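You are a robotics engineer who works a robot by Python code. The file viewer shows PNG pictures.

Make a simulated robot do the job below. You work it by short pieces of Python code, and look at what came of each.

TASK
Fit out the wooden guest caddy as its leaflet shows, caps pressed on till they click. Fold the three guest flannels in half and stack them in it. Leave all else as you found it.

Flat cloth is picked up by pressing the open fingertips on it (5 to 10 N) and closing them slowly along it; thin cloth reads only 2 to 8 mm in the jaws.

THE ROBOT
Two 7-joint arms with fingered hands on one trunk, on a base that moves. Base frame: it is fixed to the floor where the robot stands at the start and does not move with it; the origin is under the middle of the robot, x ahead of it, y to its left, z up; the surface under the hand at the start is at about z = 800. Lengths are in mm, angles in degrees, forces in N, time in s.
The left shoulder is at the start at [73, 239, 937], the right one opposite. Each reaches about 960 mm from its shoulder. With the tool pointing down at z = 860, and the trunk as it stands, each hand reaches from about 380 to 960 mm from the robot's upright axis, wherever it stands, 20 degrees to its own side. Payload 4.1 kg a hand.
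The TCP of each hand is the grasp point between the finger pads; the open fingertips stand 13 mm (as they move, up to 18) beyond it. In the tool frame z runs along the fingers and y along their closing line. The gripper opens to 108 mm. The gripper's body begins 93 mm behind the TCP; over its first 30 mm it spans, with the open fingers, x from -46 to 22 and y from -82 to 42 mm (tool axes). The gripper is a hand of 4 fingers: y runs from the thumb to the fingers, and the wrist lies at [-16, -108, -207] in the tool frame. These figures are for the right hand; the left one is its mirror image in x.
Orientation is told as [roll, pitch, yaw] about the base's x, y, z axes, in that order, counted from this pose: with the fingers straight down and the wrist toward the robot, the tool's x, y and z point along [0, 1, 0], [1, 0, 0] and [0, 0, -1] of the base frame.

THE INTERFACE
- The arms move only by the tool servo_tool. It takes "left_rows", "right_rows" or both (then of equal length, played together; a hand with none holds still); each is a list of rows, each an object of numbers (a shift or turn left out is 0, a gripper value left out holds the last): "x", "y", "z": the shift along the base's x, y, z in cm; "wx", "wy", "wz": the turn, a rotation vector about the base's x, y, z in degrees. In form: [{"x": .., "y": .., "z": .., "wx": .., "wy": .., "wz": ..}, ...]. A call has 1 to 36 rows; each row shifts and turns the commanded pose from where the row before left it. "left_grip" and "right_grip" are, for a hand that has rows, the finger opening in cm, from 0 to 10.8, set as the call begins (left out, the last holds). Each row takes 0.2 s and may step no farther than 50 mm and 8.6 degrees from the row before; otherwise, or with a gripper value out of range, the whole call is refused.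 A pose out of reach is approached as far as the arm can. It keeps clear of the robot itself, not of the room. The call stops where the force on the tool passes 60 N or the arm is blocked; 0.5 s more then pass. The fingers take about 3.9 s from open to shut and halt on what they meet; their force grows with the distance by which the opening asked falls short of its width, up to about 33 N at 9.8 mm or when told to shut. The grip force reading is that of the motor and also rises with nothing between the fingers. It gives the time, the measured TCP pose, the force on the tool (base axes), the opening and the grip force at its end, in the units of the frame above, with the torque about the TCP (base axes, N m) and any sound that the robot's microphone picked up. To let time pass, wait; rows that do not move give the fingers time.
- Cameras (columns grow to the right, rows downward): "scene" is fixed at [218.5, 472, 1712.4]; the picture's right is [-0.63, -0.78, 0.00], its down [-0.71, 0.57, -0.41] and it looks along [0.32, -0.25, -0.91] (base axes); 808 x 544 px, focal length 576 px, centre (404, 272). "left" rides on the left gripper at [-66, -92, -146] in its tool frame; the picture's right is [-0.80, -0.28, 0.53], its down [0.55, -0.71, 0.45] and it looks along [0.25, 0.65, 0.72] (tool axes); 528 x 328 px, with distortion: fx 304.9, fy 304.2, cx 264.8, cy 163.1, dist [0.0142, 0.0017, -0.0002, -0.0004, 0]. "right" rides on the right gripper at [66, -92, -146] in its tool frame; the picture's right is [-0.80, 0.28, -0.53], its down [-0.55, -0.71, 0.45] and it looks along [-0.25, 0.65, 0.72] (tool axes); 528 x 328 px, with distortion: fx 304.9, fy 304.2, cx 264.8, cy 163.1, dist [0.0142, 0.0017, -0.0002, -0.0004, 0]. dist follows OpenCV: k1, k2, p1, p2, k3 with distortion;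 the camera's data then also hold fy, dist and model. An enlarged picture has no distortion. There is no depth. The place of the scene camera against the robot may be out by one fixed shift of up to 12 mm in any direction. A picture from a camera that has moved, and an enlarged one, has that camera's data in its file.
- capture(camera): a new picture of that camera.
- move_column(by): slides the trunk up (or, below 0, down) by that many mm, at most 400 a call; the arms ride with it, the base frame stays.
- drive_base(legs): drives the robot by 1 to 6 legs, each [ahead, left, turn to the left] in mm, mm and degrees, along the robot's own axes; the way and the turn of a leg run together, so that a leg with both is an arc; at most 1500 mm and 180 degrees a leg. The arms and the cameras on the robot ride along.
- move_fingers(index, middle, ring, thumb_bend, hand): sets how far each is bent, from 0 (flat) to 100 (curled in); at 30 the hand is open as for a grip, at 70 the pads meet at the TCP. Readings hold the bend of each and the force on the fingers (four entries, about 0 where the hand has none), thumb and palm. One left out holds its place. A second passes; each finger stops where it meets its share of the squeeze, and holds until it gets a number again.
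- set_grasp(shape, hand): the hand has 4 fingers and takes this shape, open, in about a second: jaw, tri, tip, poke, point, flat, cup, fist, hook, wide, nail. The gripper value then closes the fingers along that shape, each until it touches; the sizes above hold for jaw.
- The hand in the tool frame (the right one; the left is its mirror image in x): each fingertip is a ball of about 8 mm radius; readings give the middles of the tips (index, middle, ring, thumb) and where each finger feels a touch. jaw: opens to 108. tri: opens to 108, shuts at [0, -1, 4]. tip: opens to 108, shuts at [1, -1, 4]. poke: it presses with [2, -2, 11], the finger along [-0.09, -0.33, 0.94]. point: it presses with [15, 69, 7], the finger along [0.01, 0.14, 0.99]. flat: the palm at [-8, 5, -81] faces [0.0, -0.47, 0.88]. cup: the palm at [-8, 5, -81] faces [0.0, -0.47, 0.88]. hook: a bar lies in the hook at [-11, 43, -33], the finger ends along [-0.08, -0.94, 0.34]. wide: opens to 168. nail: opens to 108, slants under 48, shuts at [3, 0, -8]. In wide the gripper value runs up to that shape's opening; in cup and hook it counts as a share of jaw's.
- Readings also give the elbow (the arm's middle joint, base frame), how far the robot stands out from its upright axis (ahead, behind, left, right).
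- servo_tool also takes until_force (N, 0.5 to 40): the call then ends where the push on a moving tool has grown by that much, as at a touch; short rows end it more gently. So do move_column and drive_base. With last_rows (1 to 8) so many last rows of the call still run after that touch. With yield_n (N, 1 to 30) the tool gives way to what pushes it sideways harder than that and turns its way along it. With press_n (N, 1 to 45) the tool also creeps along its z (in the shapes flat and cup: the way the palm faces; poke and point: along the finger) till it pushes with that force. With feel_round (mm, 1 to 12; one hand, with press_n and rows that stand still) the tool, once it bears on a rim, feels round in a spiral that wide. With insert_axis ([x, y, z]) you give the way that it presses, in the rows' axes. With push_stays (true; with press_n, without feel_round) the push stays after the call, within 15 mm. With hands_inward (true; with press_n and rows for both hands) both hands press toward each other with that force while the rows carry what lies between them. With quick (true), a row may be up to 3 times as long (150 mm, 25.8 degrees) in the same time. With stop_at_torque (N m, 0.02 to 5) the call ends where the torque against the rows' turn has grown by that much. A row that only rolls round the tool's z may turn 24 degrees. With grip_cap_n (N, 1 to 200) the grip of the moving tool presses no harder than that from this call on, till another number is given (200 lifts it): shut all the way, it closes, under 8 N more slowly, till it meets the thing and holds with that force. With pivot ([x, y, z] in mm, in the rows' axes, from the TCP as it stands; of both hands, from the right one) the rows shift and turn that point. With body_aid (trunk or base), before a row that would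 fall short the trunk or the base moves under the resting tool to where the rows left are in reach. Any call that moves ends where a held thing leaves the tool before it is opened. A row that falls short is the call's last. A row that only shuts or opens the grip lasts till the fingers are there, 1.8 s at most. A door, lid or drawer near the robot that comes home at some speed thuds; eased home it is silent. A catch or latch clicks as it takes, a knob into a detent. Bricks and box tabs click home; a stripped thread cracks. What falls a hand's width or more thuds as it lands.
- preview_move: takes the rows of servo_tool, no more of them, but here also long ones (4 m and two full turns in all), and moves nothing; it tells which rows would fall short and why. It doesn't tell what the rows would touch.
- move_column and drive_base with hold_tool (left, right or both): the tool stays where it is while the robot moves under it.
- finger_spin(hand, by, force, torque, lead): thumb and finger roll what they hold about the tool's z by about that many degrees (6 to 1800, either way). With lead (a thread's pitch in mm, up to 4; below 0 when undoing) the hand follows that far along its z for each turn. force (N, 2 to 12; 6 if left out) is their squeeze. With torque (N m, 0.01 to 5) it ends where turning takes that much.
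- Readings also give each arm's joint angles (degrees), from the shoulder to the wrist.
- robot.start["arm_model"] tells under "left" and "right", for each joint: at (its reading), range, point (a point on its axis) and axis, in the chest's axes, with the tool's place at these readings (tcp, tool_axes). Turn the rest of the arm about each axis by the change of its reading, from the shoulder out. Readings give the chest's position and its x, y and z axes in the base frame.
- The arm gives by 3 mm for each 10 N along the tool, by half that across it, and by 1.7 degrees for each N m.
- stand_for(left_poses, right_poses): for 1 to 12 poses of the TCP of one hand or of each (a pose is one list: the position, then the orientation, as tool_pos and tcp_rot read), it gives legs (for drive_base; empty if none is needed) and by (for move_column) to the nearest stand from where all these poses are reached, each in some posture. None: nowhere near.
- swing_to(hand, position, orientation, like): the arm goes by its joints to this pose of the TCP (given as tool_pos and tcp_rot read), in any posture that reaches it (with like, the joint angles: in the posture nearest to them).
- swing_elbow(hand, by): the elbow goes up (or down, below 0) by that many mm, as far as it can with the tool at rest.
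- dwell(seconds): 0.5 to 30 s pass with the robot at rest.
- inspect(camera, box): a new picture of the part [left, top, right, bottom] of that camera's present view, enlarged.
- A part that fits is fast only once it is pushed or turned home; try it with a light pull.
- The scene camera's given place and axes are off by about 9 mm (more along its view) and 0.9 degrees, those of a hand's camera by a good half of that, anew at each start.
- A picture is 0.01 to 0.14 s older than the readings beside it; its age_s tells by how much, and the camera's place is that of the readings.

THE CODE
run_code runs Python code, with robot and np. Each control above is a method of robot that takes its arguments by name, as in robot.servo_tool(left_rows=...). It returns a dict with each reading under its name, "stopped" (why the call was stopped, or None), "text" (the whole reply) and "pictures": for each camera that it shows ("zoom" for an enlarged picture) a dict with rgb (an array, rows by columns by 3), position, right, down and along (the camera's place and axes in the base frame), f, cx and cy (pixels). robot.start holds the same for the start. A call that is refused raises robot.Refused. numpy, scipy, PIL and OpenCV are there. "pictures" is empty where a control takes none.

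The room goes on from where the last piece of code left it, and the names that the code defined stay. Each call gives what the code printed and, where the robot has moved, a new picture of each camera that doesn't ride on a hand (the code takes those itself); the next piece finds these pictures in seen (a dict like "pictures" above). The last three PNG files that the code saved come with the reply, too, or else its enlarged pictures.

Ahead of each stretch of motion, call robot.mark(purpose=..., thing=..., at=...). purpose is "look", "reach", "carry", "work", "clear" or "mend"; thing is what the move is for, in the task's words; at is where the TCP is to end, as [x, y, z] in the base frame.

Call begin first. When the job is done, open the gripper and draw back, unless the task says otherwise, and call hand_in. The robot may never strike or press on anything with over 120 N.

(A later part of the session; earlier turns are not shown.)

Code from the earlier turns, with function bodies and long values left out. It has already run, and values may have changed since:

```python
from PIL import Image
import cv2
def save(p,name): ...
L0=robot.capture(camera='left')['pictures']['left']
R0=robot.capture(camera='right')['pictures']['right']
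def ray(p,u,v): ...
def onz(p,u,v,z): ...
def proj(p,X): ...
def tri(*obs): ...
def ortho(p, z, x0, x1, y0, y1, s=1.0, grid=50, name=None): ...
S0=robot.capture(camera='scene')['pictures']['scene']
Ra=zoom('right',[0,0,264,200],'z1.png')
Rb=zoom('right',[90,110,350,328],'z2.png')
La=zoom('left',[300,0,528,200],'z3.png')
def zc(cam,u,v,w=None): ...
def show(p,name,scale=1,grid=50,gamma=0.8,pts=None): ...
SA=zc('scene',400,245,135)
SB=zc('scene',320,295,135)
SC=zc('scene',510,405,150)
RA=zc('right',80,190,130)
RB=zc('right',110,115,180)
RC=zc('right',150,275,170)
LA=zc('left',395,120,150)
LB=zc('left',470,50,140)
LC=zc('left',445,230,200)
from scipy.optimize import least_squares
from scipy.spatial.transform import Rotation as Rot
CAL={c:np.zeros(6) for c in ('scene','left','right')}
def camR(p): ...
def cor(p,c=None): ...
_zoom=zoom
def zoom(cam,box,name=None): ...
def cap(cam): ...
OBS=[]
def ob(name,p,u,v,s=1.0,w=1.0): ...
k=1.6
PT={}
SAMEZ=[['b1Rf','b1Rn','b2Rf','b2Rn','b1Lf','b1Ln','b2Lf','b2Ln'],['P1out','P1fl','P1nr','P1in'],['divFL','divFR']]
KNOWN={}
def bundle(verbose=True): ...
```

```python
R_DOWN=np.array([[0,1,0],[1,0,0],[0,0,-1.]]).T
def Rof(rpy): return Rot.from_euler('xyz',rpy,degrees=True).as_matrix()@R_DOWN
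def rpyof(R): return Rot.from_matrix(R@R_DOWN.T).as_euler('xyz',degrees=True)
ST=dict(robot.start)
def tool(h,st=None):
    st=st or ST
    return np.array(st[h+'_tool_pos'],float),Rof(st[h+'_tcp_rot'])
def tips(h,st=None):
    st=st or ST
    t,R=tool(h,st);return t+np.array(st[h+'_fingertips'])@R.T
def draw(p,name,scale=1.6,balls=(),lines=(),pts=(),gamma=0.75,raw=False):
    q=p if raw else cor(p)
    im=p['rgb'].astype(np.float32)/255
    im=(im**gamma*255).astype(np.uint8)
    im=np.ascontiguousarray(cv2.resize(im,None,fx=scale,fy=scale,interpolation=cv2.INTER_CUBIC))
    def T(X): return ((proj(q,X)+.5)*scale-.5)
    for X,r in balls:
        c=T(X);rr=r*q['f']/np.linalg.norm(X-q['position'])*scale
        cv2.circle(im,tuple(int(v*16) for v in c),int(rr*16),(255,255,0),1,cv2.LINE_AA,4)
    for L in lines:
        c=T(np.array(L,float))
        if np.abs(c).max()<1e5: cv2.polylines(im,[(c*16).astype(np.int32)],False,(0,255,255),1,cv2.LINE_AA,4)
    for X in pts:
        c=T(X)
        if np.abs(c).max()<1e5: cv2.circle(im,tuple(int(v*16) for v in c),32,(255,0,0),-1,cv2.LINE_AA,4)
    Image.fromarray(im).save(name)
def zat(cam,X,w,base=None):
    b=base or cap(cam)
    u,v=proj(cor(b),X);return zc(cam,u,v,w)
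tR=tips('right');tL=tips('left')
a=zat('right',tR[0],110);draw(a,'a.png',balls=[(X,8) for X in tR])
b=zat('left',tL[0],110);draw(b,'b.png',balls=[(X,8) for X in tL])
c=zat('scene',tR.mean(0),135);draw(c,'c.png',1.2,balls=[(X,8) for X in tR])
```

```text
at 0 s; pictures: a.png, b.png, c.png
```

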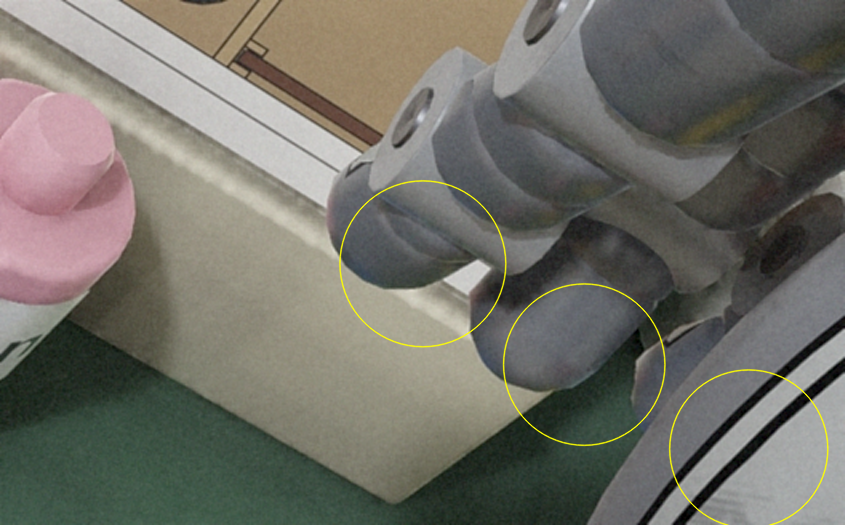

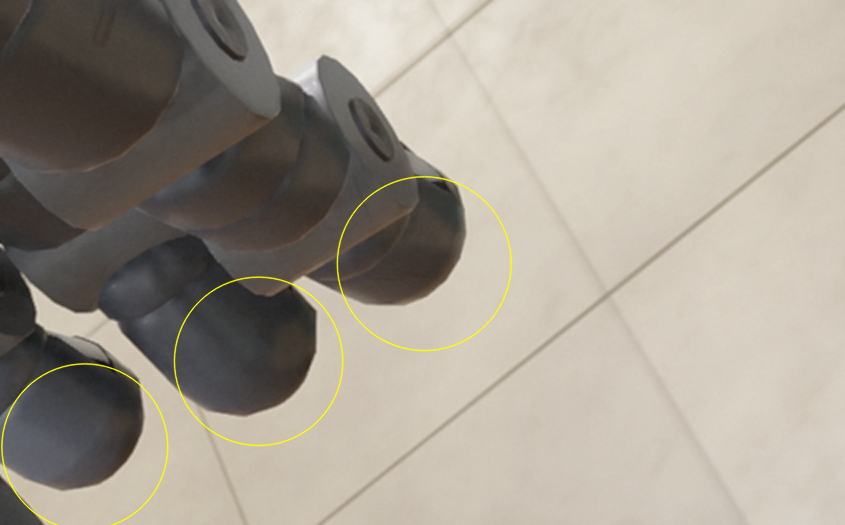

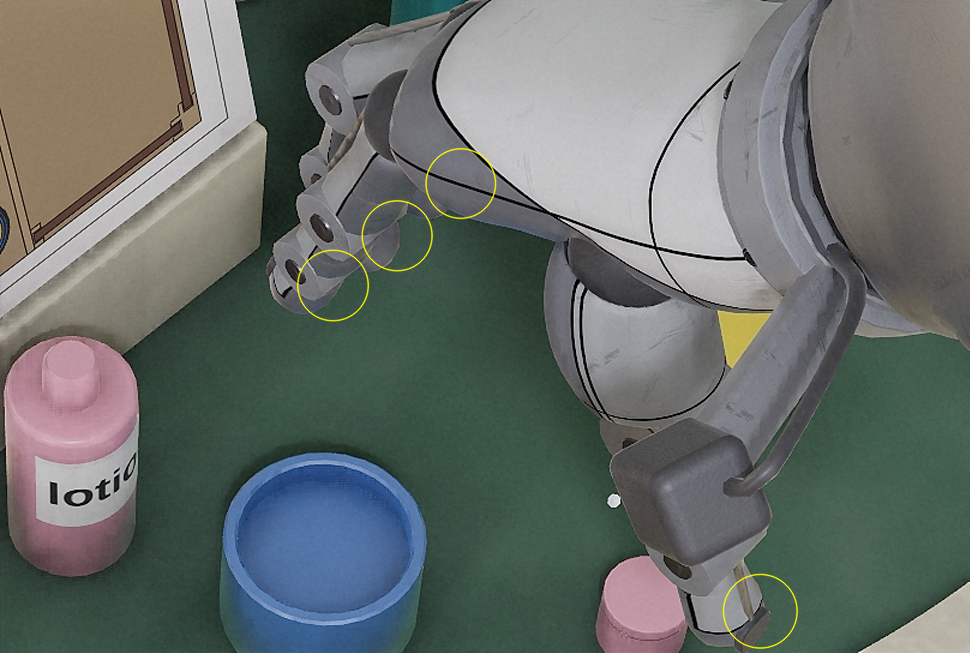

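```python
FA,FB,FC=a,b,c
def anchor(n,X,s): KNOWN[n]=(np.array(X,float),s)
ob('tR0',FA,400,216,1.6);ob('tR1',FA,545,316,1.6);ob('tR0',FC,298,283,1.2)
ob('tL0',FB,391,230,1.6);ob('tL1',FB,242,340,1.6);ob('tL2',FB,70,416,1.6)
for i in (0,1): anchor('tR%d'%i,tR[i],2.0);PT['tR%d'%i]=tR[i]
for i in (0,1,2): anchor('tL%d'%i,tL[i],2.0);PT['tL%d'%i]=tL[i]
bundle()
SD=zc('scene',445,95,135);show(SD,'a.png')
SE=zc('scene',440,195,135);show(SE,'b.png')
SF=zc('scene',410,425,150);show(SF,'c.png')
```

```text
scene [6.6, 7.35, -7.48, -0.08, -0.28, -1.0] sd [5.09, 5.44, 4.03, 0.33, 0.32, 0.24]
left [1.17, -0.75, -0.03, 0.11, 0.25, 0.34] sd [1.51, 1.51, 2.31, 0.3, 0.27, 0.24]
right [0.46, 5.38, -9.28, -0.14, 0.03, -0.3] sd [1.61, 1.64, 2.15, 0.29, 0.3, 0.27]
P1fl [552.3 199.5 849.7] sd [2.  1.3 3.1] [('s', 0.2), ('r', 0.2)]
P1in [533.9 197.8 849.7] sd [2.  1.3 3.1] [('s', 0.2), ('r', 0.2)]
P1nr [535.4 179.3 849.7] sd [2.  1.4 3.1] [('s', 0.1), ('r', 0.1)]
P1out [553.9 181.  849.7] sd [2.1 1.4 3.1] [('s', 0.2), ('r', 0.2)]
b1Lf [577.9 377.7 853.9] sd [2.3 1.1 2.8] [('s', 0.3), ('l', 0.3)]
b1Ln [570.7 377.5 853.9] sd [2.2 1.2 2.8] [('s', 0.7), ('l', 0.6)]
b1Rf [591.9 225.4 854. ] sd [2.1 1.2 2.8] [('s', 0.2), ('r', 0.2)]
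b1Rn [585.  224.8 854. ] sd [2.1 1.2 2.8] [('s', 0.1), ('r', 0.1)]
b2Lf [615.6 381.4 854. ] sd [2.5 1.2 2.8] [('s', 0.2), ('l', 0.2)]
b2Ln [608.3 381.  853.9] sd [2.4 1.2 2.8] [('s', 0.1), ('l', 0.1)]
b2Rf [629.6 229.4 853.9] sd [2.3 1.2 2.8] [('s', 0.1), ('r', 0.1)]
b2Rn [622.2 228.7 853.9] sd [2.3 1.2 2.8] [('s', 0.3), ('r', 0.3)]
blk [576.6 255.8 817.9] sd [2.2 1.2 3.3] [('s', 0.4), ('r', 0.2), ('l', 0.2), ('s', 0.2)]
clothFL [497.  149.7 802.2] sd [2.  1.7 4.4] [('s', 0.4), ('r', 0.3)]
divFL [538.5 363.3 859.8] sd [2.3 1.2 3.3] [('s', 0.0), ('l', 0.0)]
divFR [538.9 355.9 859.8] sd [2.3 1.2 3.2] [('s', 0.3), ('l', 0.2)]
divFb [536.4 364.6 834.8] sd [2.5 1.3 4. ] [('s', 0.1), ('l', 0.0)]
gbot [584.5 408.6 874. ] sd [2.6 1.2 3.1] [('s', 0.2), ('l', 0.2)]
gcap [526.6  90.1 815.5] sd [2.6 2.5 6.2] [('s', 0.2), ('r', 0.2)]
knob [602.2 183.2 825.5] sd [2.4 1.4 3.4] [('s', 0.1), ('r', 0.2), ('r', 0.1)]
st1 [569.2 240.3 805.7] sd [2.2 1.3 3.5] [('s', 0.4), ('r', 0.2), ('r', 0.1), ('l', 0.4)]
tL0 [510.8 494.9 982.4] sd [1.6 1.2 1.6] [('l', 0.1)]
tL1 [511.7 513.8 981.4] sd [1.6 1.2 1.5] [('l', 0.0)]
tL2 [511.8 531.4 986.5] sd [1.6 1.3 1.5] [('l', 0.0)]
tR0 [611.6  99.1 951.3] sd [1.7 1.4 1.6] [('r', 0.3), ('s', 0.3)]
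tR1 [611.8  80.6 951.9] sd [1.7 1.5 1.6] [('r', 0.1)]
at 0 s; pictures: a.png, b.png, c.png
```

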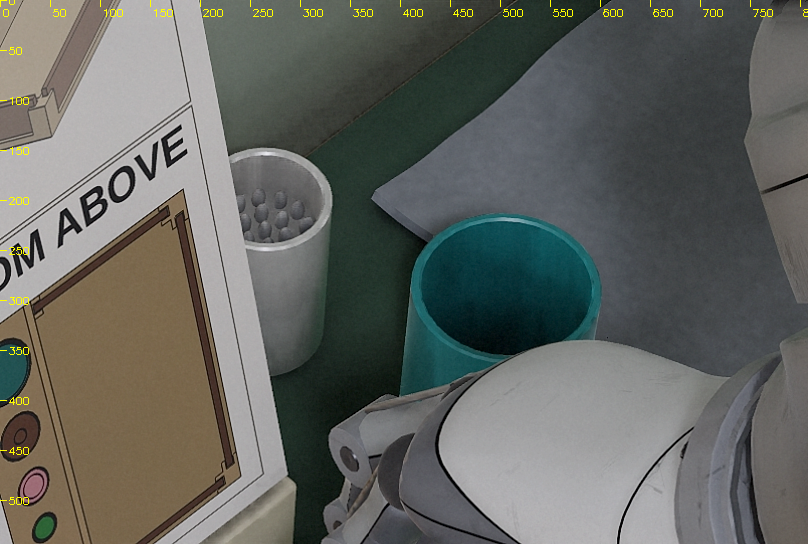

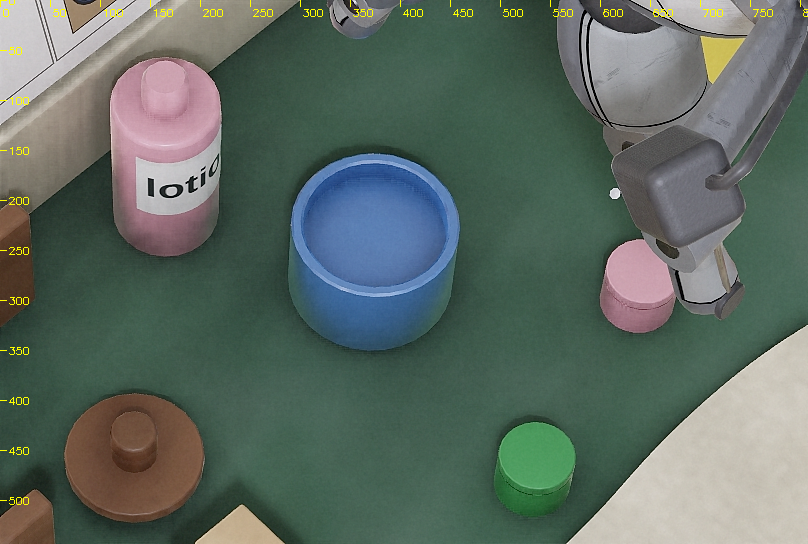

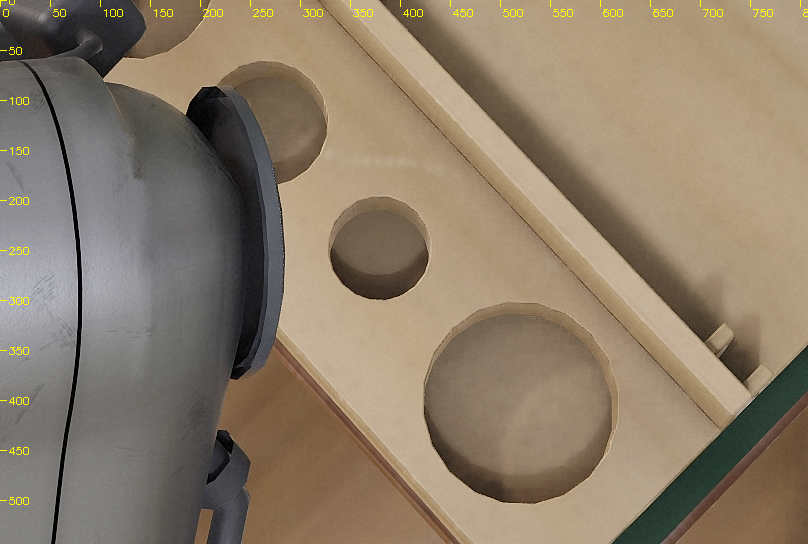

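```python
ZT=800.
def cylfit(p,top,bot,z0=None,h0=50,s=1.0):
    z0=ZT if z0 is None else z0
    q=cor(p);top=[((u+.5)/s-.5,(v+.5)/s-.5) for u,v in top];bot=[((u+.5)/s-.5,(v+.5)/s-.5) for u,v in bot]
    c=np.mean([onz(q,*t,z0+h0) for t in top],0)
    def r(x): return [np.linalg.norm(onz(q,*t,x[3])[:2]-x[:2])-x[2] for t in top]+[np.linalg.norm(onz(q,*t,z0)[:2]-x[:2])-x[2] for t in bot]
    s_=least_squares(r,[c[0],c[1],20,z0+h0]);return s_.x.round(1),np.abs(s_.fun).max().round(1)
def circ(p,pts,z,s=1.0):
    q=cor(p);P=np.array([onz(q,(u+.5)/s-.5,(v+.5)/s-.5,z)[:2] for u,v in pts])
    s_=least_squares(lambda x:np.linalg.norm(P-x[:2],axis=1)-x[2],[*P.mean(0),15]);return s_.x.round(1),np.abs(s_.fun).max().round(1)
def oz(p,u,v,z,s=1.0): return onz(cor(p),(u+.5)/s-.5,(v+.5)/s-.5,z).round(1)
print('blue',cylfit(SE,[(291,225),(459,225),(375,153),(375,297)],[(370,350),(330,341),(410,341)],h0=35))
print('gcap',cylfit(SE,[(498,456),(575,456),(537,422),(537,490)],[(533,517)],h0=18))
print('pcap',cylfit(SE,[(606,272),(641,239),(641,304),(616,250)],[(637,333)],h0=18))
print('pink',cylfit(SE,[(111,103),(221,103),(166,57),(166,150)],[(166,256)],h0=60))
print('white',cylfit(SD,[(332,200),(265,147),(265,251),(312,164)],[(278,375),(305,366)],h0=70))
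print('green',cylfit(SB,[(171,278),(273,275),(222,231),(222,322)],[(252,395)],h0=60))
for z in (870,880,890): print('teal',z,circ(SD,[(411,290),(601,290),(506,213),(470,361)],z))
print('lid',circ(SE,[(65,457),(204,457),(134,393),(134,517)],809))
zr=834.8
print('h5',circ(SF,[(423,403),(619,403),(521,302),(521,504)],zr))
print('h4',circ(SF,[(328,248),(430,248),(379,196),(379,300)],zr))
print('h3',circ(SF,[(328,122),(269,61),(285,182),(230,75)],zr))
print('h2',circ(LC,[(528,290),(817,320),(655,189),(690,422)],zr,1.6))
print('h1',circ(LC,[(271,70),(573,45),(420,181),(520,150),(320,150)],zr,1.6))
for n,uv in dict(P2out=(640,70),P2a=(591,23),P2in=(550,66),P2b=(598,117)).items(): print(n,oz(SC,*uv,849.7))
for n,uv in dict(t1a=(168,450),t1b=(187,430),t1c=(197,440),t1d=(178,461),t2a=(204,491),t2b=(225,471),t2c=(235,481),t2d=(214,503)).items(): print(n,oz(SC,*uv,849.7))
for n,uv in dict(t1a=(490,295),t1b=(511,277),t1c=(521,286),t2a=(524,331),t2b=(544,314),t2c=(555,322)).items(): print('far',n,oz(SB,*uv,849.7))
print('divN',oz(SF,735,415,859.8),oz(SF,751,398,859.8))
print('leaf',oz(S0,425,141,830),oz(SD,293,480,830), oz(SB,0,100,830))
```

```text
blue (array([611.3,  84.1,  25.4, 831.5]), np.float64(0.2))
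gcap (array([525.7,  90.8,  11.5, 817.4]), np.float64(0.0))
pcap (array([554.3,  23.4,  11.6, 817. ]), np.float64(0.2))
pink (array([669.5, 118.8,  16.4, 859.2]), np.float64(0.0))
white (array([792.5, -29.8,  20.8, 860.4]), np.float64(0.7))
green (array([584.5, 408.2,  13.4, 857.6]), np.float64(0.3))
teal 870 (array([713. , -60.2,  29.6]), np.float64(0.5))
teal 880 (array([707.1, -53.9,  29.3]), np.float64(0.5))
teal 890 (array([701.1, -47.6,  28.9]), np.float64(0.5))
lid (array([603.1, 182.4,  21. ]), np.float64(0.1))
h5 (array([262.7, 374.7,  26.7]), np.float64(0.1))
h4 (array([319.1, 379.9,  14.2]), np.float64(0.0))
h3 (array([366. , 383.6,  17.4]), np.float64(0.2))
h2 (array([421.8, 389.3,  22.1]), np.float64(0.0))
h1 (array([489.1, 394.8,  30.1]), np.float64(0.1))
P2out [240.3 152.8 849.7]
P2a [258.8 154.3 849.7]
P2in [256.9 172.2 849.7]
P2b [237.8 171.6 849.7]
t1a [242.9 326.9 849.7]
t1b [243.7 319.4 849.7]
t1c [240.1 319.  849.7]
t1d [239.  326.7 849.7]
t2a [228.8 326.2 849.7]
t2b [229.2 318.3 849.7]
t2c [225.6 317.9 849.7]
t2d [224.7 326.1 849.7]
far t1a [538.9 353.3 849.7]
far t1b [539.7 345.8 849.7]
far t1c [535.9 345.2 849.7]
far t2a [524.7 352.1 849.7]
far t2b [525.4 345.  849.7]
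far t2c [521.7 343.9 849.7]
divN [223.6 334.8 859.8] [224.3 328.7 859.8]
leaf [701.5  34.9 830. ] [720.2  16.  830. ] [680.4 426.3 830. ]
at 0 s; pictures: none, as the robot has not moved
```

```python
AM=robot.start['arm_model']
def fk_chest(h,q):
    m=AM[h];P=np.array(m['point'],float);A=np.array(m['axis'],float);A/=np.linalg.norm(A,axis=1)[:,None]
    R=np.eye(3);t=np.zeros(3);pts=[]
    for i in range(7):
        pts.append(R@P[i]+t)
        Ri=Rot.from_rotvec(A[i]*np.radians(q[i]-m['at'][i])).as_matrix()
        t=R@(P[i]-Ri@P[i])+t;R=R@Ri
    return R@np.array(m['tcp'])+t,R@np.array(m['tool_axes']).T,np.array(pts)
def fk(h,q,cp=None,cR=None):
    cp=np.array(ST['chest position']) if cp is None else np.array(cp);cR=np.array(ST['chest axes']).T if cR is None else cR
    t,R,P=fk_chest(h,q);return cR@t+cp,cR@R,P@cR.T+cp
def ik(h,pos,R,q0,cp=None,cR=None,wreg=0.02):
    rg=np.array(AM[h]['range']);q0=np.clip(q0,rg[:,0]+1.01,rg[:,1]-1.01)
    def r(q):
        t,Rq,_=fk(h,q,cp,cR);return np.concatenate([t-pos,np.degrees(Rot.from_matrix(Rq@R.T).as_rotvec())*5,(q-q0)*wreg])
    s=least_squares(r,q0,bounds=(rg[:,0]+1,rg[:,1]-1));return s.x,np.linalg.norm(s.fun[:6])
print(fk('left',ST['left_joint angles']))
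Y=5.2
lp=[[581,301,842,0,0,Y],[619,305,842,0,0,Y],[665,300,842,0,0,Y],[240,250,848,0,0,Y],[240,250,920,0,0,Y],[395,175,848,0,0,Y-90],[584,408,850,0,0,Y],[319,380,860,0,0,Y],[263,375,840,0,0,Y]]
print(robot.stand_for(left_poses=lp))
rp=[[792,-30,850,0,0,Y],[707,-54,865,0,0,Y],[489,395,885,0,0,Y],[422,389,870,0,0,Y],[263,375,845,0,0,Y],[366,384,870,0,0,Y]]
print(robot.stand_for(right_poses=rp))
print(robot.stand_for(left_poses=lp,right_poses=rp))
```

```text
(array([445.8, 501.3, 989.4]), array([[ 0.,  1., -0.],
       [ 1.,  0.,  0.],
       [ 0., -0., -1.]]), array([[  70. ,  165.7,  936.9],
       [  73.1,  239.2,  937.2],
       [  78.2,  353.9,  936.8],
       [ 111.6,  620.8,  959.2],
       [ 183.2,  588. , 1036.3],
       [ 337.7,  516.6, 1196.5],
       [ 370.8,  516.7, 1152.6]]))
{'stopped': None, 'text': 'legs: []\nby: -200.0', 'legs': [], 'by': -200.0, 'pictures': {}}
{'stopped': None, 'text': 'legs: [[0.0, 75.0, 0.0], [0.0, 0.0, 15.0]]\nby: 0.0', 'legs': [[0.0, 75.0, 0.0], [0.0, 0.0, 15.0]], 'by': 0.0, 'pictures': {}}
{'stopped': None, 'text': 'legs: [[-75.0, 75.0, 0.0], [0.0, 0.0, 30.0]]\nby: 100.0', 'legs': [[-75.0, 75.0, 0.0], [0.0, 0.0, 30.0]], 'by': 100.0, 'pictures': {}}
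at 0 s; pictures: scene
```

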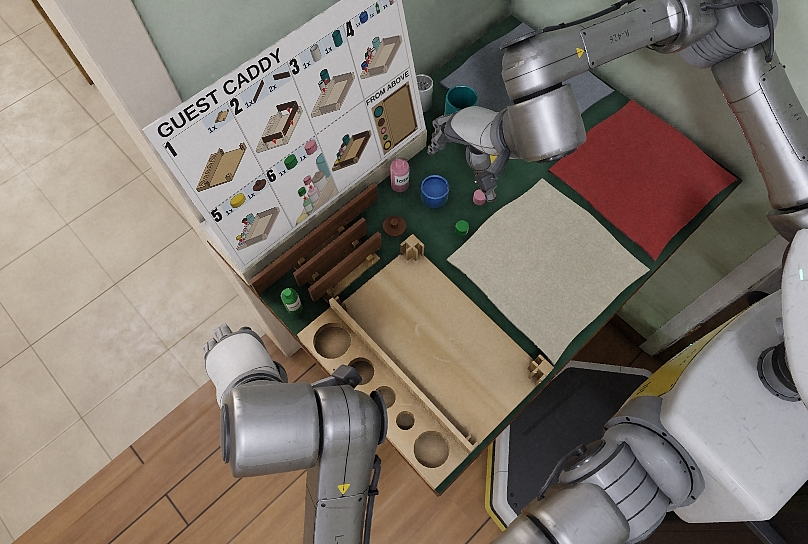

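```python
import time
class Arm:
    def __init__(s,h):
        m=AM[h];s.P=np.array(m['point'],float);A=np.array(m['axis'],float);s.A=A/np.linalg.norm(A,axis=1)[:,None]
        s.at=np.array(m['at']);s.rg=np.array(m['range']);s.tcp=np.array(m['tcp']);s.ax=np.array(m['tool_axes']).T
        s.K=[np.array([[0,-a[2],a[1]],[a[2],0,-a[0]],[-a[1],a[0],0]]) for a in s.A];s.K2=[k@k for k in s.K]
    def fk(s,q):
        R=np.eye(3);t=np.zeros(3);pts=np.zeros((7,3));ax=np.zeros((7,3));d=np.radians(q-s.at)
        for i in range(7):
            pts[i]=R@s.P[i]+t;ax[i]=R@s.A[i]
            Ri=np.eye(3)+np.sin(d[i])*s.K[i]+(1-np.cos(d[i]))*s.K2[i]
            t=R@(s.P[i]-Ri@s.P[i])+t;R=R@Ri
        return R@s.tcp+t,R@s.ax,pts,ax
    def ik(s,pos,R,q,it=60,centre=0.0):
        q=np.array(q,float)
        for k in range(it):
            t,Rq,P,A=s.fk(q);E=R@Rq.T
            w=Rot.from_matrix(E).as_rotvec();e=np.concatenate([pos-t,w*300])
            J=np.vstack([np.cross(A,t-P).T,A.T*300])
            Ji=J.T@np.linalg.inv(J@J.T+np.eye(6)*100)
            en=np.linalg.norm(e)
            dq=Ji@(e*min(1,120/max(en,1e-9)))
            if centre and k<it-6:
                g=np.exp(-(q-s.rg[:,0])/12)-np.exp(-(s.rg[:,1]-q)/12);N=np.eye(7)-np.linalg.pinv(J)@J
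                gg=N@g;dq+=gg/(np.linalg.norm(gg)+0.02)*centre
            elif en<0.3: break
            q=np.clip(q+np.degrees(dq),s.rg[:,0],s.rg[:,1])
        t,Rq,P,A=s.fk(q)
        return q,np.linalg.norm(np.concatenate([pos-t,Rot.from_matrix(R@Rq.T).as_rotvec()*300])),P
ARM={h:Arm(h) for h in ('left','right')}
def evalpose(h,pose,base,q0=None,centre=0.05):
    bx,by,hd,cz=base;cR=Rot.from_euler('z',hd,degrees=True).as_matrix();cp=np.array([bx,by,cz])
    q0=ST[h+'_joint angles'] if q0 is None else q0
    q,e,P=ARM[h].ik(cR.T@(np.array(pose[:3])-cp),cR.T@Rof(pose[3:]),q0,centre=centre)
    mg=np.minimum(q-ARM[h].rg[:,0],ARM[h].rg[:,1]-q)
    return q,e,mg.min(),int(mg.argmin())+1,P@cR.T+cp
for base in [(-150,100,0,937),(-150,100,0,1090),(-150,100,0,1200),(-100,130,0,1100)]:
    print(base)
    for h,ps in (('left',lp),('right',rp)):
        for p in ps:
            q,e,m,j,P=evalpose(h,p,base);print(' ',h[0],p,'err %.0f margin %.0f j%d'%(e,m,j),'elbow',P[3].round(),q.round())
```

```text
(-150, 100, 0, 937)
  l [581, 301, 842, 0, 0, 5.2] err 135 margin 0 j2 elbow [ 142.  566. 1133.] [-64. 147.  62.  98.  80. -48.  78.]
  l [619, 305, 842, 0, 0, 5.2] err 265 margin 0 j2 elbow [ 109.  563. 1174.] [-48. 147.  26.  99.  88. -16.  91.]
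  l [665, 300, 842, 0, 0, 5.2] err 252 margin 0 j2 elbow [ 145.  570. 1124.] [-66. 147.  58.  83.  90. -42.  69.]
  l [240, 250, 848, 0, 0, 5.2] err 148 margin 0 j4 elbow [  61.  582. 1191.] [-41. 139.  66. 144.  77. -69. 116.]
  l [240, 250, 920, 0, 0, 5.2] err 77 margin 0 j4 elbow [  34.  581. 1208.] [-34. 138.  75. 144.  95. -71. 106.]
  l [395, 175, 848, 0, 0, -84.8] err 0 margin 25 j4 elbow [ 229.  578. 1009.] [ 82.  62. -59. 119. 109. -61. -10.]
  l [584, 408, 850, 0, 0, 5.2] err 0 margin 42 j4 elbow [ 194.  610. 1024.] [ 84.  70. -74. 102.  68. -69.  61.]
  l [319, 380, 860, 0, 0, 5.2] err 23 margin 0 j4 elbow [   0.  648. 1144.] [-35. 125.  45. 144.  72. -60.  89.]
  l [263, 375, 840, 0, 0, 5.2] err 130 margin 0 j4 elbow [ -34.  678. 1105.] [-32. 116.  44. 144.  70. -67.  91.]
  r [792, -30, 850, 0, 0, 5.2] err 377 margin 0 j3 elbow [317. -75. 927.] [  92.   10. -147.    2.   19.   82. -172.]
  r [707, -54, 865, 0, 0, 5.2] err 0 margin 9 j7 elbow [ 304. -224. 1038.] [  97.   38.  -80.   39.  -89.   61. -163.]
  r [489, 395, 885, 0, 0, 5.2] err 0 margin 21 j2 elbow [ 239.   70. 1091.] [ 120.   -2.  -90.   34.  -87.   72. -122.]
  r [422, 389, 870, 0, 0, 5.2] err 0 margin 26 j2 elbow [ 240.   43. 1124.] [ 123.    3.  -90.   55.  -89.   72. -106.]
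  r [263, 375, 845, 0, 0, 5.2] err 0 margin 28 j2 elbow [ 208.   45. 1175.] [131.   5. -88.  82. -89.  75. -79.]
  r [366, 384, 870, 0, 0, 5.2] err 0 margin 29 j2 elbow [ 230.   36. 1150.] [127.   6. -90.  66. -88.  73. -97.]
(-150, 100, 0, 1090)
  l [581, 301, 842, 0, 0, 5.2] err 0 margin 41 j4 elbow [ 245.  562. 1079.] [ 72.  55. -78. 103.  47. -68.  79.]
  l [619, 305, 842, 0, 0, 5.2] err 0 margin 50 j4 elbow [ 258.  542. 1077.] [ 73.  52. -78.  94.  50. -65.  74.]
  l [665, 300, 842, 0, 0, 5.2] err 0 margin 53 j6 elbow [ 279.  507. 1072.] [ 75.  46. -77.  81.  53. -62.  67.]
  l [240, 250, 848, 0, 0, 5.2] err 214 margin 0 j4 elbow [ 209.  598. 1165.] [  86.   66. -112.  144.   28.  -95.  129.]
  l [240, 250, 920, 0, 0, 5.2] err 184 margin 0 j4 elbow [ 111.  567. 1321.] [-52. 145.  54. 144.  51. -70. 129.]
  l [395, 175, 848, 0, 0, -84.8] err 0 margin 23 j4 elbow [ 225.  580. 1043.] [ 63.  56. -60. 121.  89. -58. -11.]
  l [584, 408, 850, 0, 0, 5.2] err 0 margin 43 j4 elbow [ 196.  614. 1061.] [ 62.  63. -66. 101.  50. -65.  65.]
  l [319, 380, 860, 0, 0, 5.2] err 72 margin 0 j4 elbow [  56.  695. 1043.] [ 33.  79. -46. 144.  37. -85.  85.]
  l [263, 375, 840, 0, 0, 5.2] err 153 margin 0 j4 elbow [   7.  704. 1016.] [ 18.  79. -40. 144.  28. -89.  86.]
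  r [792, -30, 850, 0, 0, 5.2] err 207 margin 0 j4 elbow [ 307.  -48. 1045.] [  85.    6. -101.    2.  -55.   56. -172.]
  r [707, -54, 865, 0, 0, 5.2] err 0 margin 15 j7 elbow [ 310. -233. 1121.] [  87.   36.  -86.   42.  -92.   48. -157.]
  r [489, 395, 885, 0, 0, 5.2] err 0 margin 17 j2 elbow [ 264.   66. 1157.] [ 106.   -6.  -88.   40. -104.   66. -111.]
  r [422, 389, 870, 0, 0, 5.2] err 0 margin 21 j2 elbow [ 269.   51. 1181.] [ 109.   -2.  -91.   58. -105.   69.  -96.]
  r [263, 375, 845, 0, 0, 5.2] err 0 margin 19 j2 elbow [ 242.   77. 1222.] [ 117.   -4.  -93.   83. -105.   74.  -68.]
  r [366, 384, 870, 0, 0, 5.2] err 0 margin 22 j2 elbow [ 263.   52. 1205.] [ 113.   -1.  -92.   69. -104.   71.  -86.]
(-150, 100, 0, 1200)
  l [581, 301, 842, 0, 0, 5.2] err 0 margin 49 j4 elbow [ 235.  548. 1100.] [ 59.  48. -74.  95.  35. -64.  78.]
  l [619, 305, 842, 0, 0, 5.2] err 0 margin 53 j6 elbow [ 244.  524. 1083.] [ 58.  43. -69.  86.  37. -62.  70.]
  l [665, 300, 842, 0, 0, 5.2] err 0 margin 56 j6 elbow [ 266.  484. 1083.] [ 61.  37. -68.  73.  40. -59.  63.]
  l [240, 250, 848, 0, 0, 5.2] err 0 margin 2 j4 elbow [-106.  290.  820.] [  -8.   -5.  -33.  142.  -28. -103.   18.]
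  l [240, 250, 920, 0, 0, 5.2] err 166 margin 0 j4 elbow [ 223.  590. 1212.] [  76.   61. -111.  144.   20.  -98.  128.]
  l [395, 175, 848, 0, 0, -84.8] err 0 margin 29 j4 elbow [ 209.  568. 1076.] [ 52.  50. -62. 115.  78. -54. -16.]
  l [584, 408, 850, 0, 0, 5.2] err 0 margin 50 j4 elbow [ 190.  599. 1096.] [ 51.  56. -64.  94.  39. -59.  65.]
  l [319, 380, 860, 0, 0, 5.2] err 0 margin 2 j4 elbow [  26.  671. 1043.] [ 18.  66. -48. 142.  17. -82.  78.]
  l [263, 375, 840, 0, 0, 5.2] err 22 margin 0 j4 elbow [-66. 614. 935.] [ -2.  49. -34. 144.   7. -90.  60.]
  r [792, -30, 850, 0, 0, 5.2] err 618 margin 0 j3 elbow [ 291.  -78. 1075.] [  76.    5. -147.    2.   50.   91. -166.]
  r [707, -54, 865, 0, 0, 5.2] err 0 margin 13 j7 elbow [ 311. -212. 1166.] [  79.   31.  -88.   35.  -92.   39. -159.]
  r [489, 395, 885, 0, 0, 5.2] err 0 margin 11 j2 elbow [ 258.   76. 1188.] [  95.  -12.  -86.   35. -116.   62. -110.]
  r [422, 389, 870, 0, 0, 5.2] err 0 margin 15 j2 elbow [ 270.   59. 1203.] [  96.   -8.  -91.   53. -118.   67.  -94.]
  r [263, 375, 845, 0, 0, 5.2] err 0 margin 13 j2 elbow [ 259.   78. 1216.] [ 100.  -10.  -94.   79. -121.   78.  -67.]
  r [366, 384, 870, 0, 0, 5.2] err 0 margin 16 j2 elbow [ 271.   58. 1220.] [  99.   -7.  -93.   65. -118.   71.  -83.]
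(-100, 130, 0, 1100)
  l [581, 301, 842, 0, 0, 5.2] err 0 margin 31 j4 elbow [ 291.  596. 1082.] [ 70.  55. -79. 113.  43. -73.  87.]
  l [619, 305, 842, 0, 0, 5.2] err 0 margin 39 j4 elbow [ 302.  581. 1083.] [ 72.  53. -79. 105.  45. -69.  83.]
  l [665, 300, 842, 0, 0, 5.2] err 0 margin 50 j6 elbow [ 320.  553. 1084.] [ 74.  48. -80.  94.  48. -65.  78.]
  l [240, 250, 848, 0, 0, 5.2] err 271 margin 0 j4 elbow [ 306.  570. 1178.] [  91.   56. -119.  144.   27. -105.  144.]
  l [240, 250, 920, 0, 0, 5.2] err 269 margin 0 j4 elbow [ 168.  585. 1336.] [-52. 147.  59. 144.  54. -76. 138.]
  l [395, 175, 848, 0, 0, -84.8] err 0 margin 15 j4 elbow [ 273.  601. 1016.] [ 58.  52. -58. 129.  79. -61.  -1.]
  l [584, 408, 850, 0, 0, 5.2] err 0 margin 32 j4 elbow [ 232.  656. 1069.] [ 60.  65. -67. 112.  45. -69.  74.]
  l [319, 380, 860, 0, 0, 5.2] err 164 margin 0 j4 elbow [ 101.  727. 1058.] [ 33.  81. -55. 144.  30. -90.  93.]
  l [263, 375, 840, 0, 0, 5.2] err 243 margin 0 j4 elbow [  41.  734. 1011.] [ 13.  78. -47. 144.  17. -98.  90.]
  r [792, -30, 850, 0, 0, 5.2] err 4 margin 0 j7 elbow [ 369. -149. 1092.] [  83.   27.  -79.   22.  -90.   48. -172.]
  r [707, -54, 865, 0, 0, 5.2] err 0 margin 26 j7 elbow [ 337. -264. 1154.] [  88.   47.  -92.   61.  -96.   45. -146.]
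  r [489, 395, 885, 0, 0, 5.2] err 0 margin 24 j2 elbow [ 329.   59. 1197.] [ 108.    1.  -92.   61. -105.   68.  -97.]
  r [422, 389, 870, 0, 0, 5.2] err 0 margin 25 j2 elbow [ 324.   61. 1215.] [ 111.    2.  -93.   73. -106.   70.  -84.]
  r [263, 375, 845, 0, 0, 5.2] err 0 margin 19 j2 elbow [ 284.  112. 1246.] [ 120.   -4.  -93.   94. -105.   75.  -57.]
  r [366, 384, 870, 0, 0, 5.2] err 0 margin 24 j2 elbow [ 312.   72. 1236.] [ 115.    1.  -94.   82. -105.   72.  -74.]
at 0 s; pictures: none, as the robot has not moved
```

```python
from scipy.spatial.transform import Slerp
def upd(r):
    for k,v in r.items():
        if k not in ('pictures',): ST[k]=v
    return r
def rep(r,h='right'):
    s='t=%.1f stop=%s '%(r.get('clock',0),r.get('stopped'))
    for hh in ([h] if h!='both' else ['left','right']):
        s+='\n %s pos %s rot %s F %s T %s open %s gf %s ff %s\n   tips %s q %s elbow %s'%(hh,r.get(hh+'_tool_pos'),r.get(hh+'_tcp_rot'),r.get(hh+'_force'),r.get(hh+'_ft_torque'),r.get(hh+'_opening'),r.get(hh+'_gripper_force'),r.get(hh+'_finger forces'),r.get(hh+'_fingertips'),r.get(hh+'_joint angles'),r.get(hh+'_elbow'))
    known=('clock','left_','right_','trunk','robot x','stands','chest')
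    ex=[l for l in r['text'].split('\n') if not l.startswith(known) or 'touch' in l or 'mean' in l]
    print(s,'\n ',ex)
def dense(p0,R0,wps,blend=30):
    # wps: list of (pos,rpy or None,step mm per row); rounded corners
    P=[np.array(p0,float)];Rs=[R0];V=[]
    for w in wps:
        P.append(np.array(w[0],float));Rs.append(Rs[-1] if w[1] is None else (Rof(w[1]) if np.ndim(w[1])==1 else w[1]));V.append(w[2] if len(w)>2 else 35)
    n=len(V);L=[np.linalg.norm(P[i+1]-P[i]) for i in range(n)]
    sl=Slerp(np.arange(n+1),Rot.from_matrix(np.array(Rs)))
    bl=[0]+[min(wps[i][3] if len(wps[i])>3 else blend,L[i]*.5,L[i+1]*.5) for i in range(n-1)]+[0]
    pos=[];par=[];vel=[]
    for i in range(n):
        a=bl[i]/max(L[i],1e-6);b=1-bl[i+1]/max(L[i],1e-6)
        for s in np.linspace(a,b,40): pos.append(P[i]+s*(P[i+1]-P[i]));par.append(i+s);vel.append(V[i])
        if i<n-1 and bl[i+1]>0:
            a2=bl[i+1]/L[i+1];A=P[i]+b*(P[i+1]-P[i]);C=P[i+1]+a2*(P[i+2]-P[i+1])
            for s in np.linspace(0,1,20)[1:-1]:
                pos.append((1-s)**2*A+2*s*(1-s)*P[i+1]+s*s*C);par.append(i+b+s*(1-b+a2));vel.append(V[i]*(1-s)+V[i+1]*s)
    pos=np.array(pos);par=np.clip(par,0,n);RR=sl(par)
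    ds=np.linalg.norm(np.diff(pos,axis=0),axis=1);da=np.degrees((RR[1:]*RR[:-1].inv()).magnitude())
    dt=np.maximum(ds/np.array(vel[1:]),da/7.0)+1e-9
    return pos,par,np.concatenate([[0],np.cumsum(dt)]),sl
def sample(D,N=None,ease=True):
    pos,par,T,sl=D;Tt=T[-1]
    e=1.0 if ease and Tt>2 else 0
    N=N or max(1,int(np.ceil(Tt+1.5*e)))
    u=np.linspace(0,1,N+1)
    if e:
        w=np.minimum(1,np.minimum((np.arange(N)+.75)/1.75,(N-np.arange(N)-.25)/1.75));u=np.concatenate([[0],np.cumsum(w)])/w.sum()
    t=u*Tt
    return np.stack([np.interp(t,T,pos[:,k]) for k in range(3)],1),sl(np.interp(t,T,par))
def torows(P,RR):
    d=np.diff(P,axis=0)/10;w=(RR[1:]*RR[:-1].inv()).as_rotvec(degrees=True)
    return [dict(x=float(a[0]),y=float(a[1]),z=float(a[2]),wx=float(b[0]),wy=float(b[1]),wz=float(b[2])) for a,b in zip(d,w)]
def plan(h,wps,N=None,blend=30,ease=True):
    t,R=tool(h);return torows(*sample(dense(t,R,wps,blend),N,ease))
def go(h,wps,grip=None,hold=0,quiet=False,blend=30,ease=True,**kw):
    rows=plan(h,wps,blend=blend,ease=ease)+[dict(x=0)]*hold
    while rows:
        a={h+'_rows':rows[:36]};rows=rows[36:]
        if grip is not None: a[h+'_grip']=grip/10
        r=upd(robot.servo_tool(**a,**kw))
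        if r['stopped']: break
    if not quiet: rep(r,h)
    return r
def prev(h,poses,off=(0,0,0)):
    t,R=tool(h);P=[t]+[np.array(p[:3],float)+off for p in poses];RR=Rot.from_matrix(np.array([R]+[Rof(p[3:]) for p in poses]))
    r=robot.preview_move(**{h+'_rows':torows(np.array(P),RR)});print(r['text']);return r
for off in [(100,-100,0)]:
    prev('right',[[581,301,900,0,0,Y],[581,301,842,0,0,Y],[581,301,915,0,0,Y],[235,250,915,0,0,Y],[235,250,848,0,0,Y],[235,250,915,0,0,Y],[660,300,900,0,0,Y],[660,300,842,0,0,Y],[660,300,915,0,0,Y],[396,176,915,0,0,Y+90],[396,176,848,0,0,Y+90]],off)
    prev('right',[[707,-54,920,0,0,20],[707,-54,865,0,0,20],[489,395,950,0,0,40],[489,395,880,0,0,40],[792,-30,920,0,0,30],[792,-30,850,0,0,30],[422,389,950,0,0,Y+90],[422,389,865,0,0,Y+90],[584,408,920,0,0,40],[584,408,850,0,0,40],[263,375,900,0,0,Y],[263,375,840,0,0,Y]],off)
```

```text
right hand would fall short: row 10, 11 (row 10: joint 7 at its end (1 is at the shoulder); short by 115.0 mm and 36.0 degrees; another posture of the arm reaches the last pose; with body_aid the robot looks for a place from which the rows are in reach)
right fingertips at the last pose, as now bent (base frame): [[481.0, 135.0, 845.0], [499.0, 138.0, 845.0], [517.0, 139.0, 849.0], [507.0, 15.0, 847.0]]
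right hand would fall short: row 1, 5, 6, 7, 8, 9, 10, 11, 12 (row 1: joint 7 at its end (1 is at the shoulder); short by 4.0 mm and 0.0 degrees; another posture of the arm reaches the last pose; with body_aid the robot looks for a place from which the rows are in reach)
right fingertips at the last pose, as now bent (base frame): [[422.0, 288.0, 837.0], [425.0, 270.0, 837.0], [426.0, 252.0, 841.0], [302.0, 262.0, 839.0]]
at 0 s; pictures: scene
```

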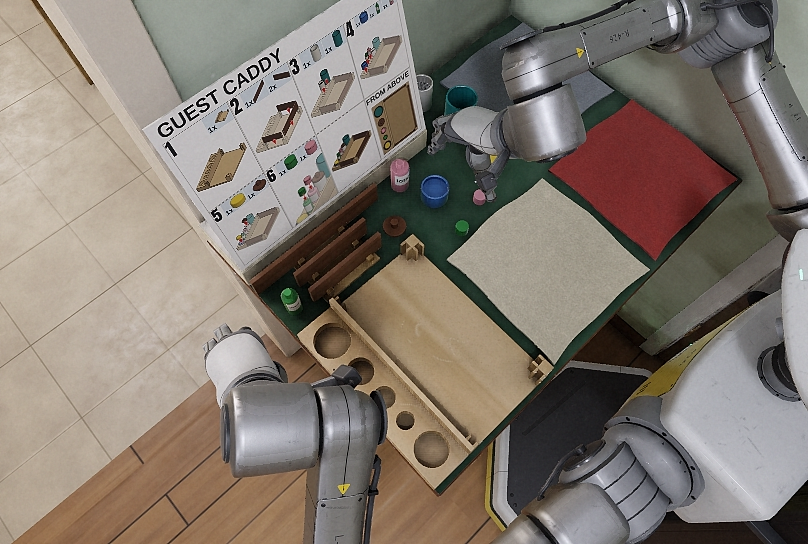

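```python
for off in [(100,-100,0),(70,-100,0),(40,-80,0)]:
    print(off)
    prev('right',[[581,301,900,0,0,Y],[581,301,842,0,0,Y],[581,301,915,0,0,Y],[235,250,915,0,0,Y],[235,250,848,0,0,Y],[235,250,915,0,0,Y],[660,300,900,0,0,Y],[660,300,842,0,0,Y],[660,300,915,0,0,Y],[396,176,915,0,0,Y-90],[396,176,848,0,0,Y-90]],off)
    prev('right',[[707,-54,920,0,0,5],[707,-54,865,0,0,5],[489,395,950,0,0,5],[489,395,880,0,0,5],[792,-30,920,0,0,5],[792,-30,850,0,0,5],[422,389,950,0,0,Y-90],[422,389,865,0,0,Y-90],[584,408,920,0,0,5],[584,408,850,0,0,5],[263,375,900,0,0,Y],[263,375,840,0,0,Y]],off)
G1=zc('right',345,50,200);show(G1,'a.png',1.6)
G2=zc('scene',395,75,200);show(G2,'b.png')
```

```text
(100, -100, 0)
every row is in reach
right fingertips at the last pose, as now bent (base frame): [[509.0, 15.0, 845.0], [491.0, 12.0, 845.0], [473.0, 11.0, 849.0], [483.0, 135.0, 847.0]]
right hand would fall short: row 3, 5, 6, 7, 8, 9, 10, 11, 12 (row 3: the arm would meet the robot's body; short by 7.0 mm and 0.0 degrees; another posture of the arm reaches the last pose; with body_aid the robot looks for a place from which the rows are in reach)
right fingertips at the last pose, as now bent (base frame): [[422.0, 288.0, 837.0], [425.0, 270.0, 837.0], [426.0, 252.0, 841.0], [302.0, 262.0, 839.0]]
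(70, -100, 0)
every row is in reach
right fingertips at the last pose, as now bent (base frame): [[479.0, 15.0, 845.0], [461.0, 12.0, 845.0], [443.0, 11.0, 849.0], [453.0, 135.0, 847.0]]
right hand would fall short: row 7, 8, 9, 10, 11, 12 (row 7: the arm would meet the robot's body; short by 166.0 mm and 26.0 degrees; the last pose is in reach with the trunk moved by 100.0 mm; with body_aid the robot looks for a place from which the rows are in reach)
right fingertips at the last pose, as now bent (base frame): [[392.0, 288.0, 837.0], [395.0, 270.0, 837.0], [396.0, 252.0, 841.0], [272.0, 262.0, 839.0]]
(40, -80, 0)
right hand would fall short: row 5 (row 5: the arm would meet the robot's body; short by 13.0 mm and 0.0 degrees; another posture of the arm reaches the last pose; with body_aid the robot looks for a place from which the rows are in reach)
right fingertips at the last pose, as now bent (base frame): [[449.0, 35.0, 845.0], [431.0, 32.0, 845.0], [413.0, 31.0, 849.0], [423.0, 155.0, 847.0]]
right hand would fall short: row 3, 4, 7, 8, 9, 10, 11, 12 (row 3: the arm would meet the robot's body; short by 20.0 mm and 0.0 degrees; the last pose is in reach with the trunk moved by -200.0 mm; with body_aid the robot looks for a place from which the rows are in reach)
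right fingertips at the last pose, as now bent (base frame): [[362.0, 308.0, 837.0], [365.0, 290.0, 837.0], [366.0, 272.0, 841.0], [242.0, 282.0, 839.0]]
at 0 s; pictures: scene, a.png, b.png
```

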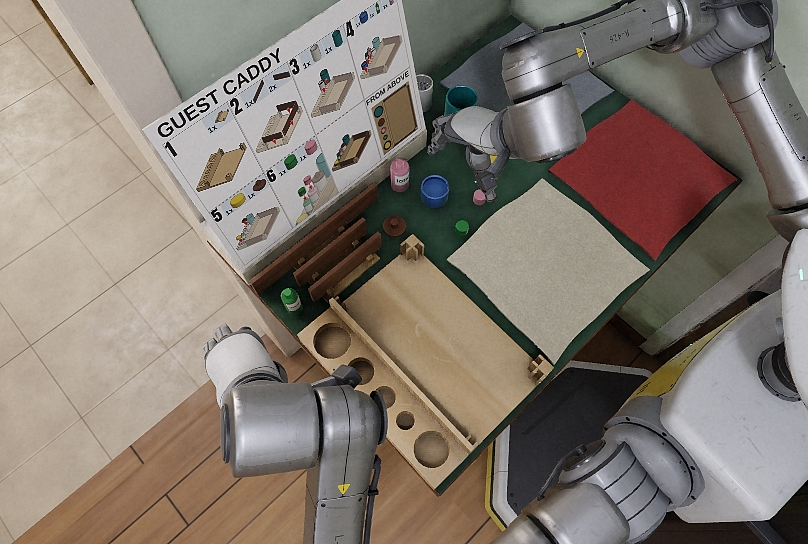

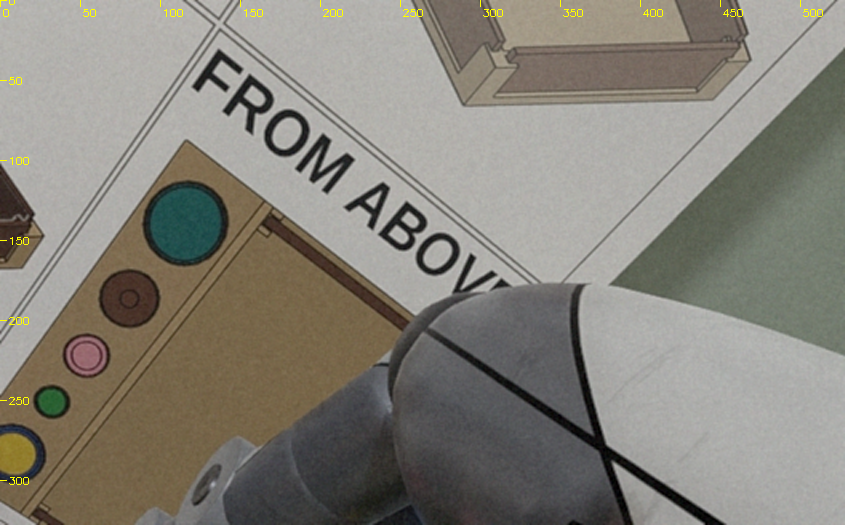

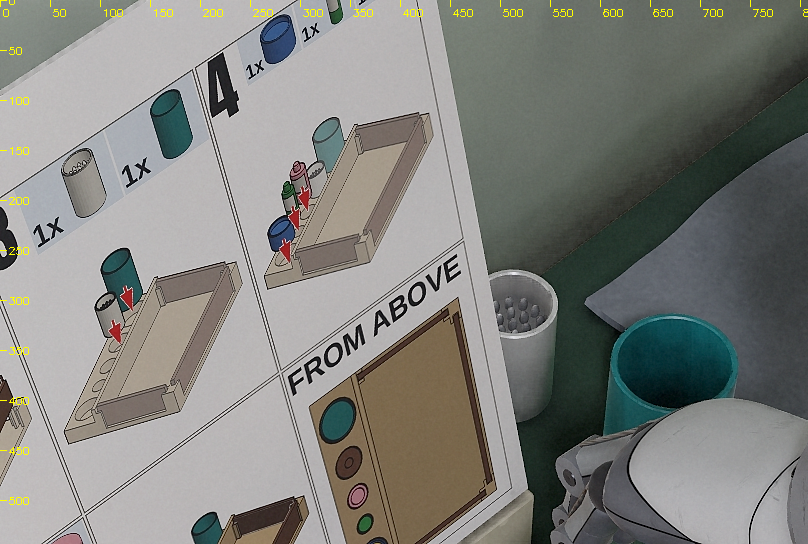

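```python
for n,a_,b_ in [('lf1',(185,223),(337,420)),('lf2',(129,298),(349,463)),('lf3',(86,355),(357,496)),('lf4',(51,401),(365,524)),('lf5',(186,140),(309,403)),('lf6',(220,22),(281,374)),('lf7',(464,105),(268,289)),('lf8',(713,99),(370,263))]:
    ob(n,G1,*a_,1.6);ob(n,G2,*b_)
bundle()
P=np.array([PT['lf%d'%i] for i in range(1,9)]);c0=P.mean(0);nrm=np.linalg.svd(P-c0)[2][2];print(c0,np.round(nrm,3).tolist())
def onpl(p,u,v,c0=c0,n=nrm):
    o,d=ray(cor(p),u,v);return o+d*((c0-o)@n)/(d@n)
for uv in [(143,129),(400,0),(427,140),(245,274),(335,0)]: print(uv,onpl(S0,*uv))
for n,uv in dict(tabNL=(437,493),tabNR=(741,180),tabFR=(514,15),tabL=(252,285)).items(): print(n,oz(S0,*uv,800))
```

```text
scene [10.63, 2.83, -0.66, -0.38, -0.58, -0.86] sd [5.24, 4.95, 4.36, 0.3, 0.33, 0.25]
left [2.62, -1.32, 1.22, 0.14, 0.08, 0.55] sd [1.54, 1.54, 2.35, 0.3, 0.27, 0.24]
right [-1.16, 3.61, -8.85, -0.26, 0.05, -0.62] sd [1.73, 1.7, 2.02, 0.29, 0.28, 0.29]
P1fl [552.4 200.7 848.9] sd [2.  1.6 3. ] [('s', 0.3), ('r', 0.3)]
P1in [534.1 199.  848.8] sd [1.9 1.6 3. ] [('s', 0.1), ('r', 0.1)]
P1nr [535.7 180.5 848.9] sd [1.9 1.6 3. ] [('s', 0.2), ('r', 0.2)]
P1out [554.1 182.2 848.9] sd [2.  1.6 3. ] [('s', 0.4), ('r', 0.3)]
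b1Lf [577.9 377.6 853.8] sd [2.2 1.3 2.7] [('s', 0.3), ('l', 0.4)]
b1Ln [570.8 377.5 853.8] sd [2.2 1.3 2.7] [('s', 0.8), ('l', 0.7)]
b1Rf [591.4 226.5 853.9] sd [2.1 1.5 2.7] [('s', 0.2), ('r', 0.2)]
b1Rn [584.5 225.9 853.9] sd [2.1 1.5 2.7] [('s', 0.2), ('r', 0.1)]
b2Lf [615.4 381.2 853.9] sd [2.4 1.3 2.7] [('s', 0.2), ('l', 0.2)]
b2Ln [608.2 380.9 853.9] sd [2.4 1.3 2.7] [('s', 0.1), ('l', 0.1)]
b2Rf [628.8 230.5 853.9] sd [2.3 1.5 2.7] [('s', 0.0), ('r', 0.0)]
b2Rn [621.4 229.8 853.9] sd [2.2 1.5 2.7] [('s', 0.2), ('r', 0.2)]
blk [576.3 256.7 817.7] sd [2.1 1.4 3.1] [('s', 0.4), ('r', 0.0), ('l', 0.3), ('s', 0.3)]
clothFL [497.8 150.7 799. ] sd [1.9 1.9 4.2] [('s', 0.1), ('r', 0.1)]
divFL [539.1 363.2 858.7] sd [2.2 1.3 3.1] [('s', 0.0), ('l', 0.0)]
divFR [539.5 355.8 858.7] sd [2.2 1.3 3.1] [('s', 0.2), ('l', 0.2)]
divFb [537.  364.6 833.9] sd [2.4 1.4 3.9] [('s', 0.0), ('l', 0.0)]
gbot [584.7 408.2 873.7] sd [2.5 1.3 3. ] [('s', 0.1), ('l', 0.1)]
gcap [529.2  89.3 807. ] sd [2.6 2.8 6.2] [('s', 0.2), ('r', 0.2)]
knob [602.2 184.5 824.6] sd [2.3 1.7 3.2] [('s', 0.2), ('r', 0.1), ('r', 0.2)]
lf1 [722.9 122.1 953.1] sd [2.6 2.  2.1] [('r', 0.6), ('s', 0.6)]
lf2 [716.4 121.7 932.4] sd [2.6 2.  2.2] [('r', 0.3), ('s', 0.3)]
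lf3 [712.5 121.3 914.6] sd [2.6 2.  2.4] [('r', 0.1), ('s', 0.1)]
lf4 [708.  121.  900.2] sd [2.6 2.  2.5] [('r', 0.0), ('s', 0.0)]
lf5 [726.7 132.6 967. ] sd [2.6 2.  2.1] [('r', 1.6), ('s', 1.1)]
lf6 [729.3 142.6 989.6] sd [2.6 1.9 2. ] [('r', 0.8), ('s', 0.8)]
lf7 [783.6 108.9 967.8] sd [3.3 2.3 2.5] [('r', 40.7), ('s', 1.6)]
lf8 [ 676.7   78.9 1053.6] sd [2.7 2.1 2. ] [('r', 1.3), ('s', 48.3)]
st1 [569.  241.2 805.3] sd [2.1 1.5 3.3] [('s', 0.5), ('r', 0.3), ('r', 0.2), ('l', 0.5)]
tL0 [511.1 493.8 982.2] sd [1.7 1.3 1.6] [('l', 0.1)]
tL1 [512.  512.7 981.2] sd [1.6 1.3 1.6] [('l', 0.1)]
tL2 [512.2 530.3 986.3] sd [1.6 1.4 1.5] [('l', 0.1)]
tR0 [609.7 101.8 952.8] sd [1.6 1.8 1.6] [('r', 0.5), ('s', 0.6)]
tR1 [612.2  82.6 951.7] sd [1.7 1.9 1.7] [('r', 0.1)]
[722.  118.6 959.8] [-0.194, 0.962, 0.193]
(143, 129) [1556.1  420.5  292.9]
(400, 0) [ 717.5   78.9 1153.3]
(427, 140) [625.4  98.7 962.3]
(245, 274) [1163.   419.2  -95.4]
(335, 0) [ 830.1  113.4 1094.5]
tabNL [213.5 404.3 800. ]
tabNR [ 287.2 -382.1  800. ]
tabFR [ 853.2 -330.7  800. ]
tabL [665.7 443.5 800. ]
at 0 s; pictures: none, as the robot has not moved
```

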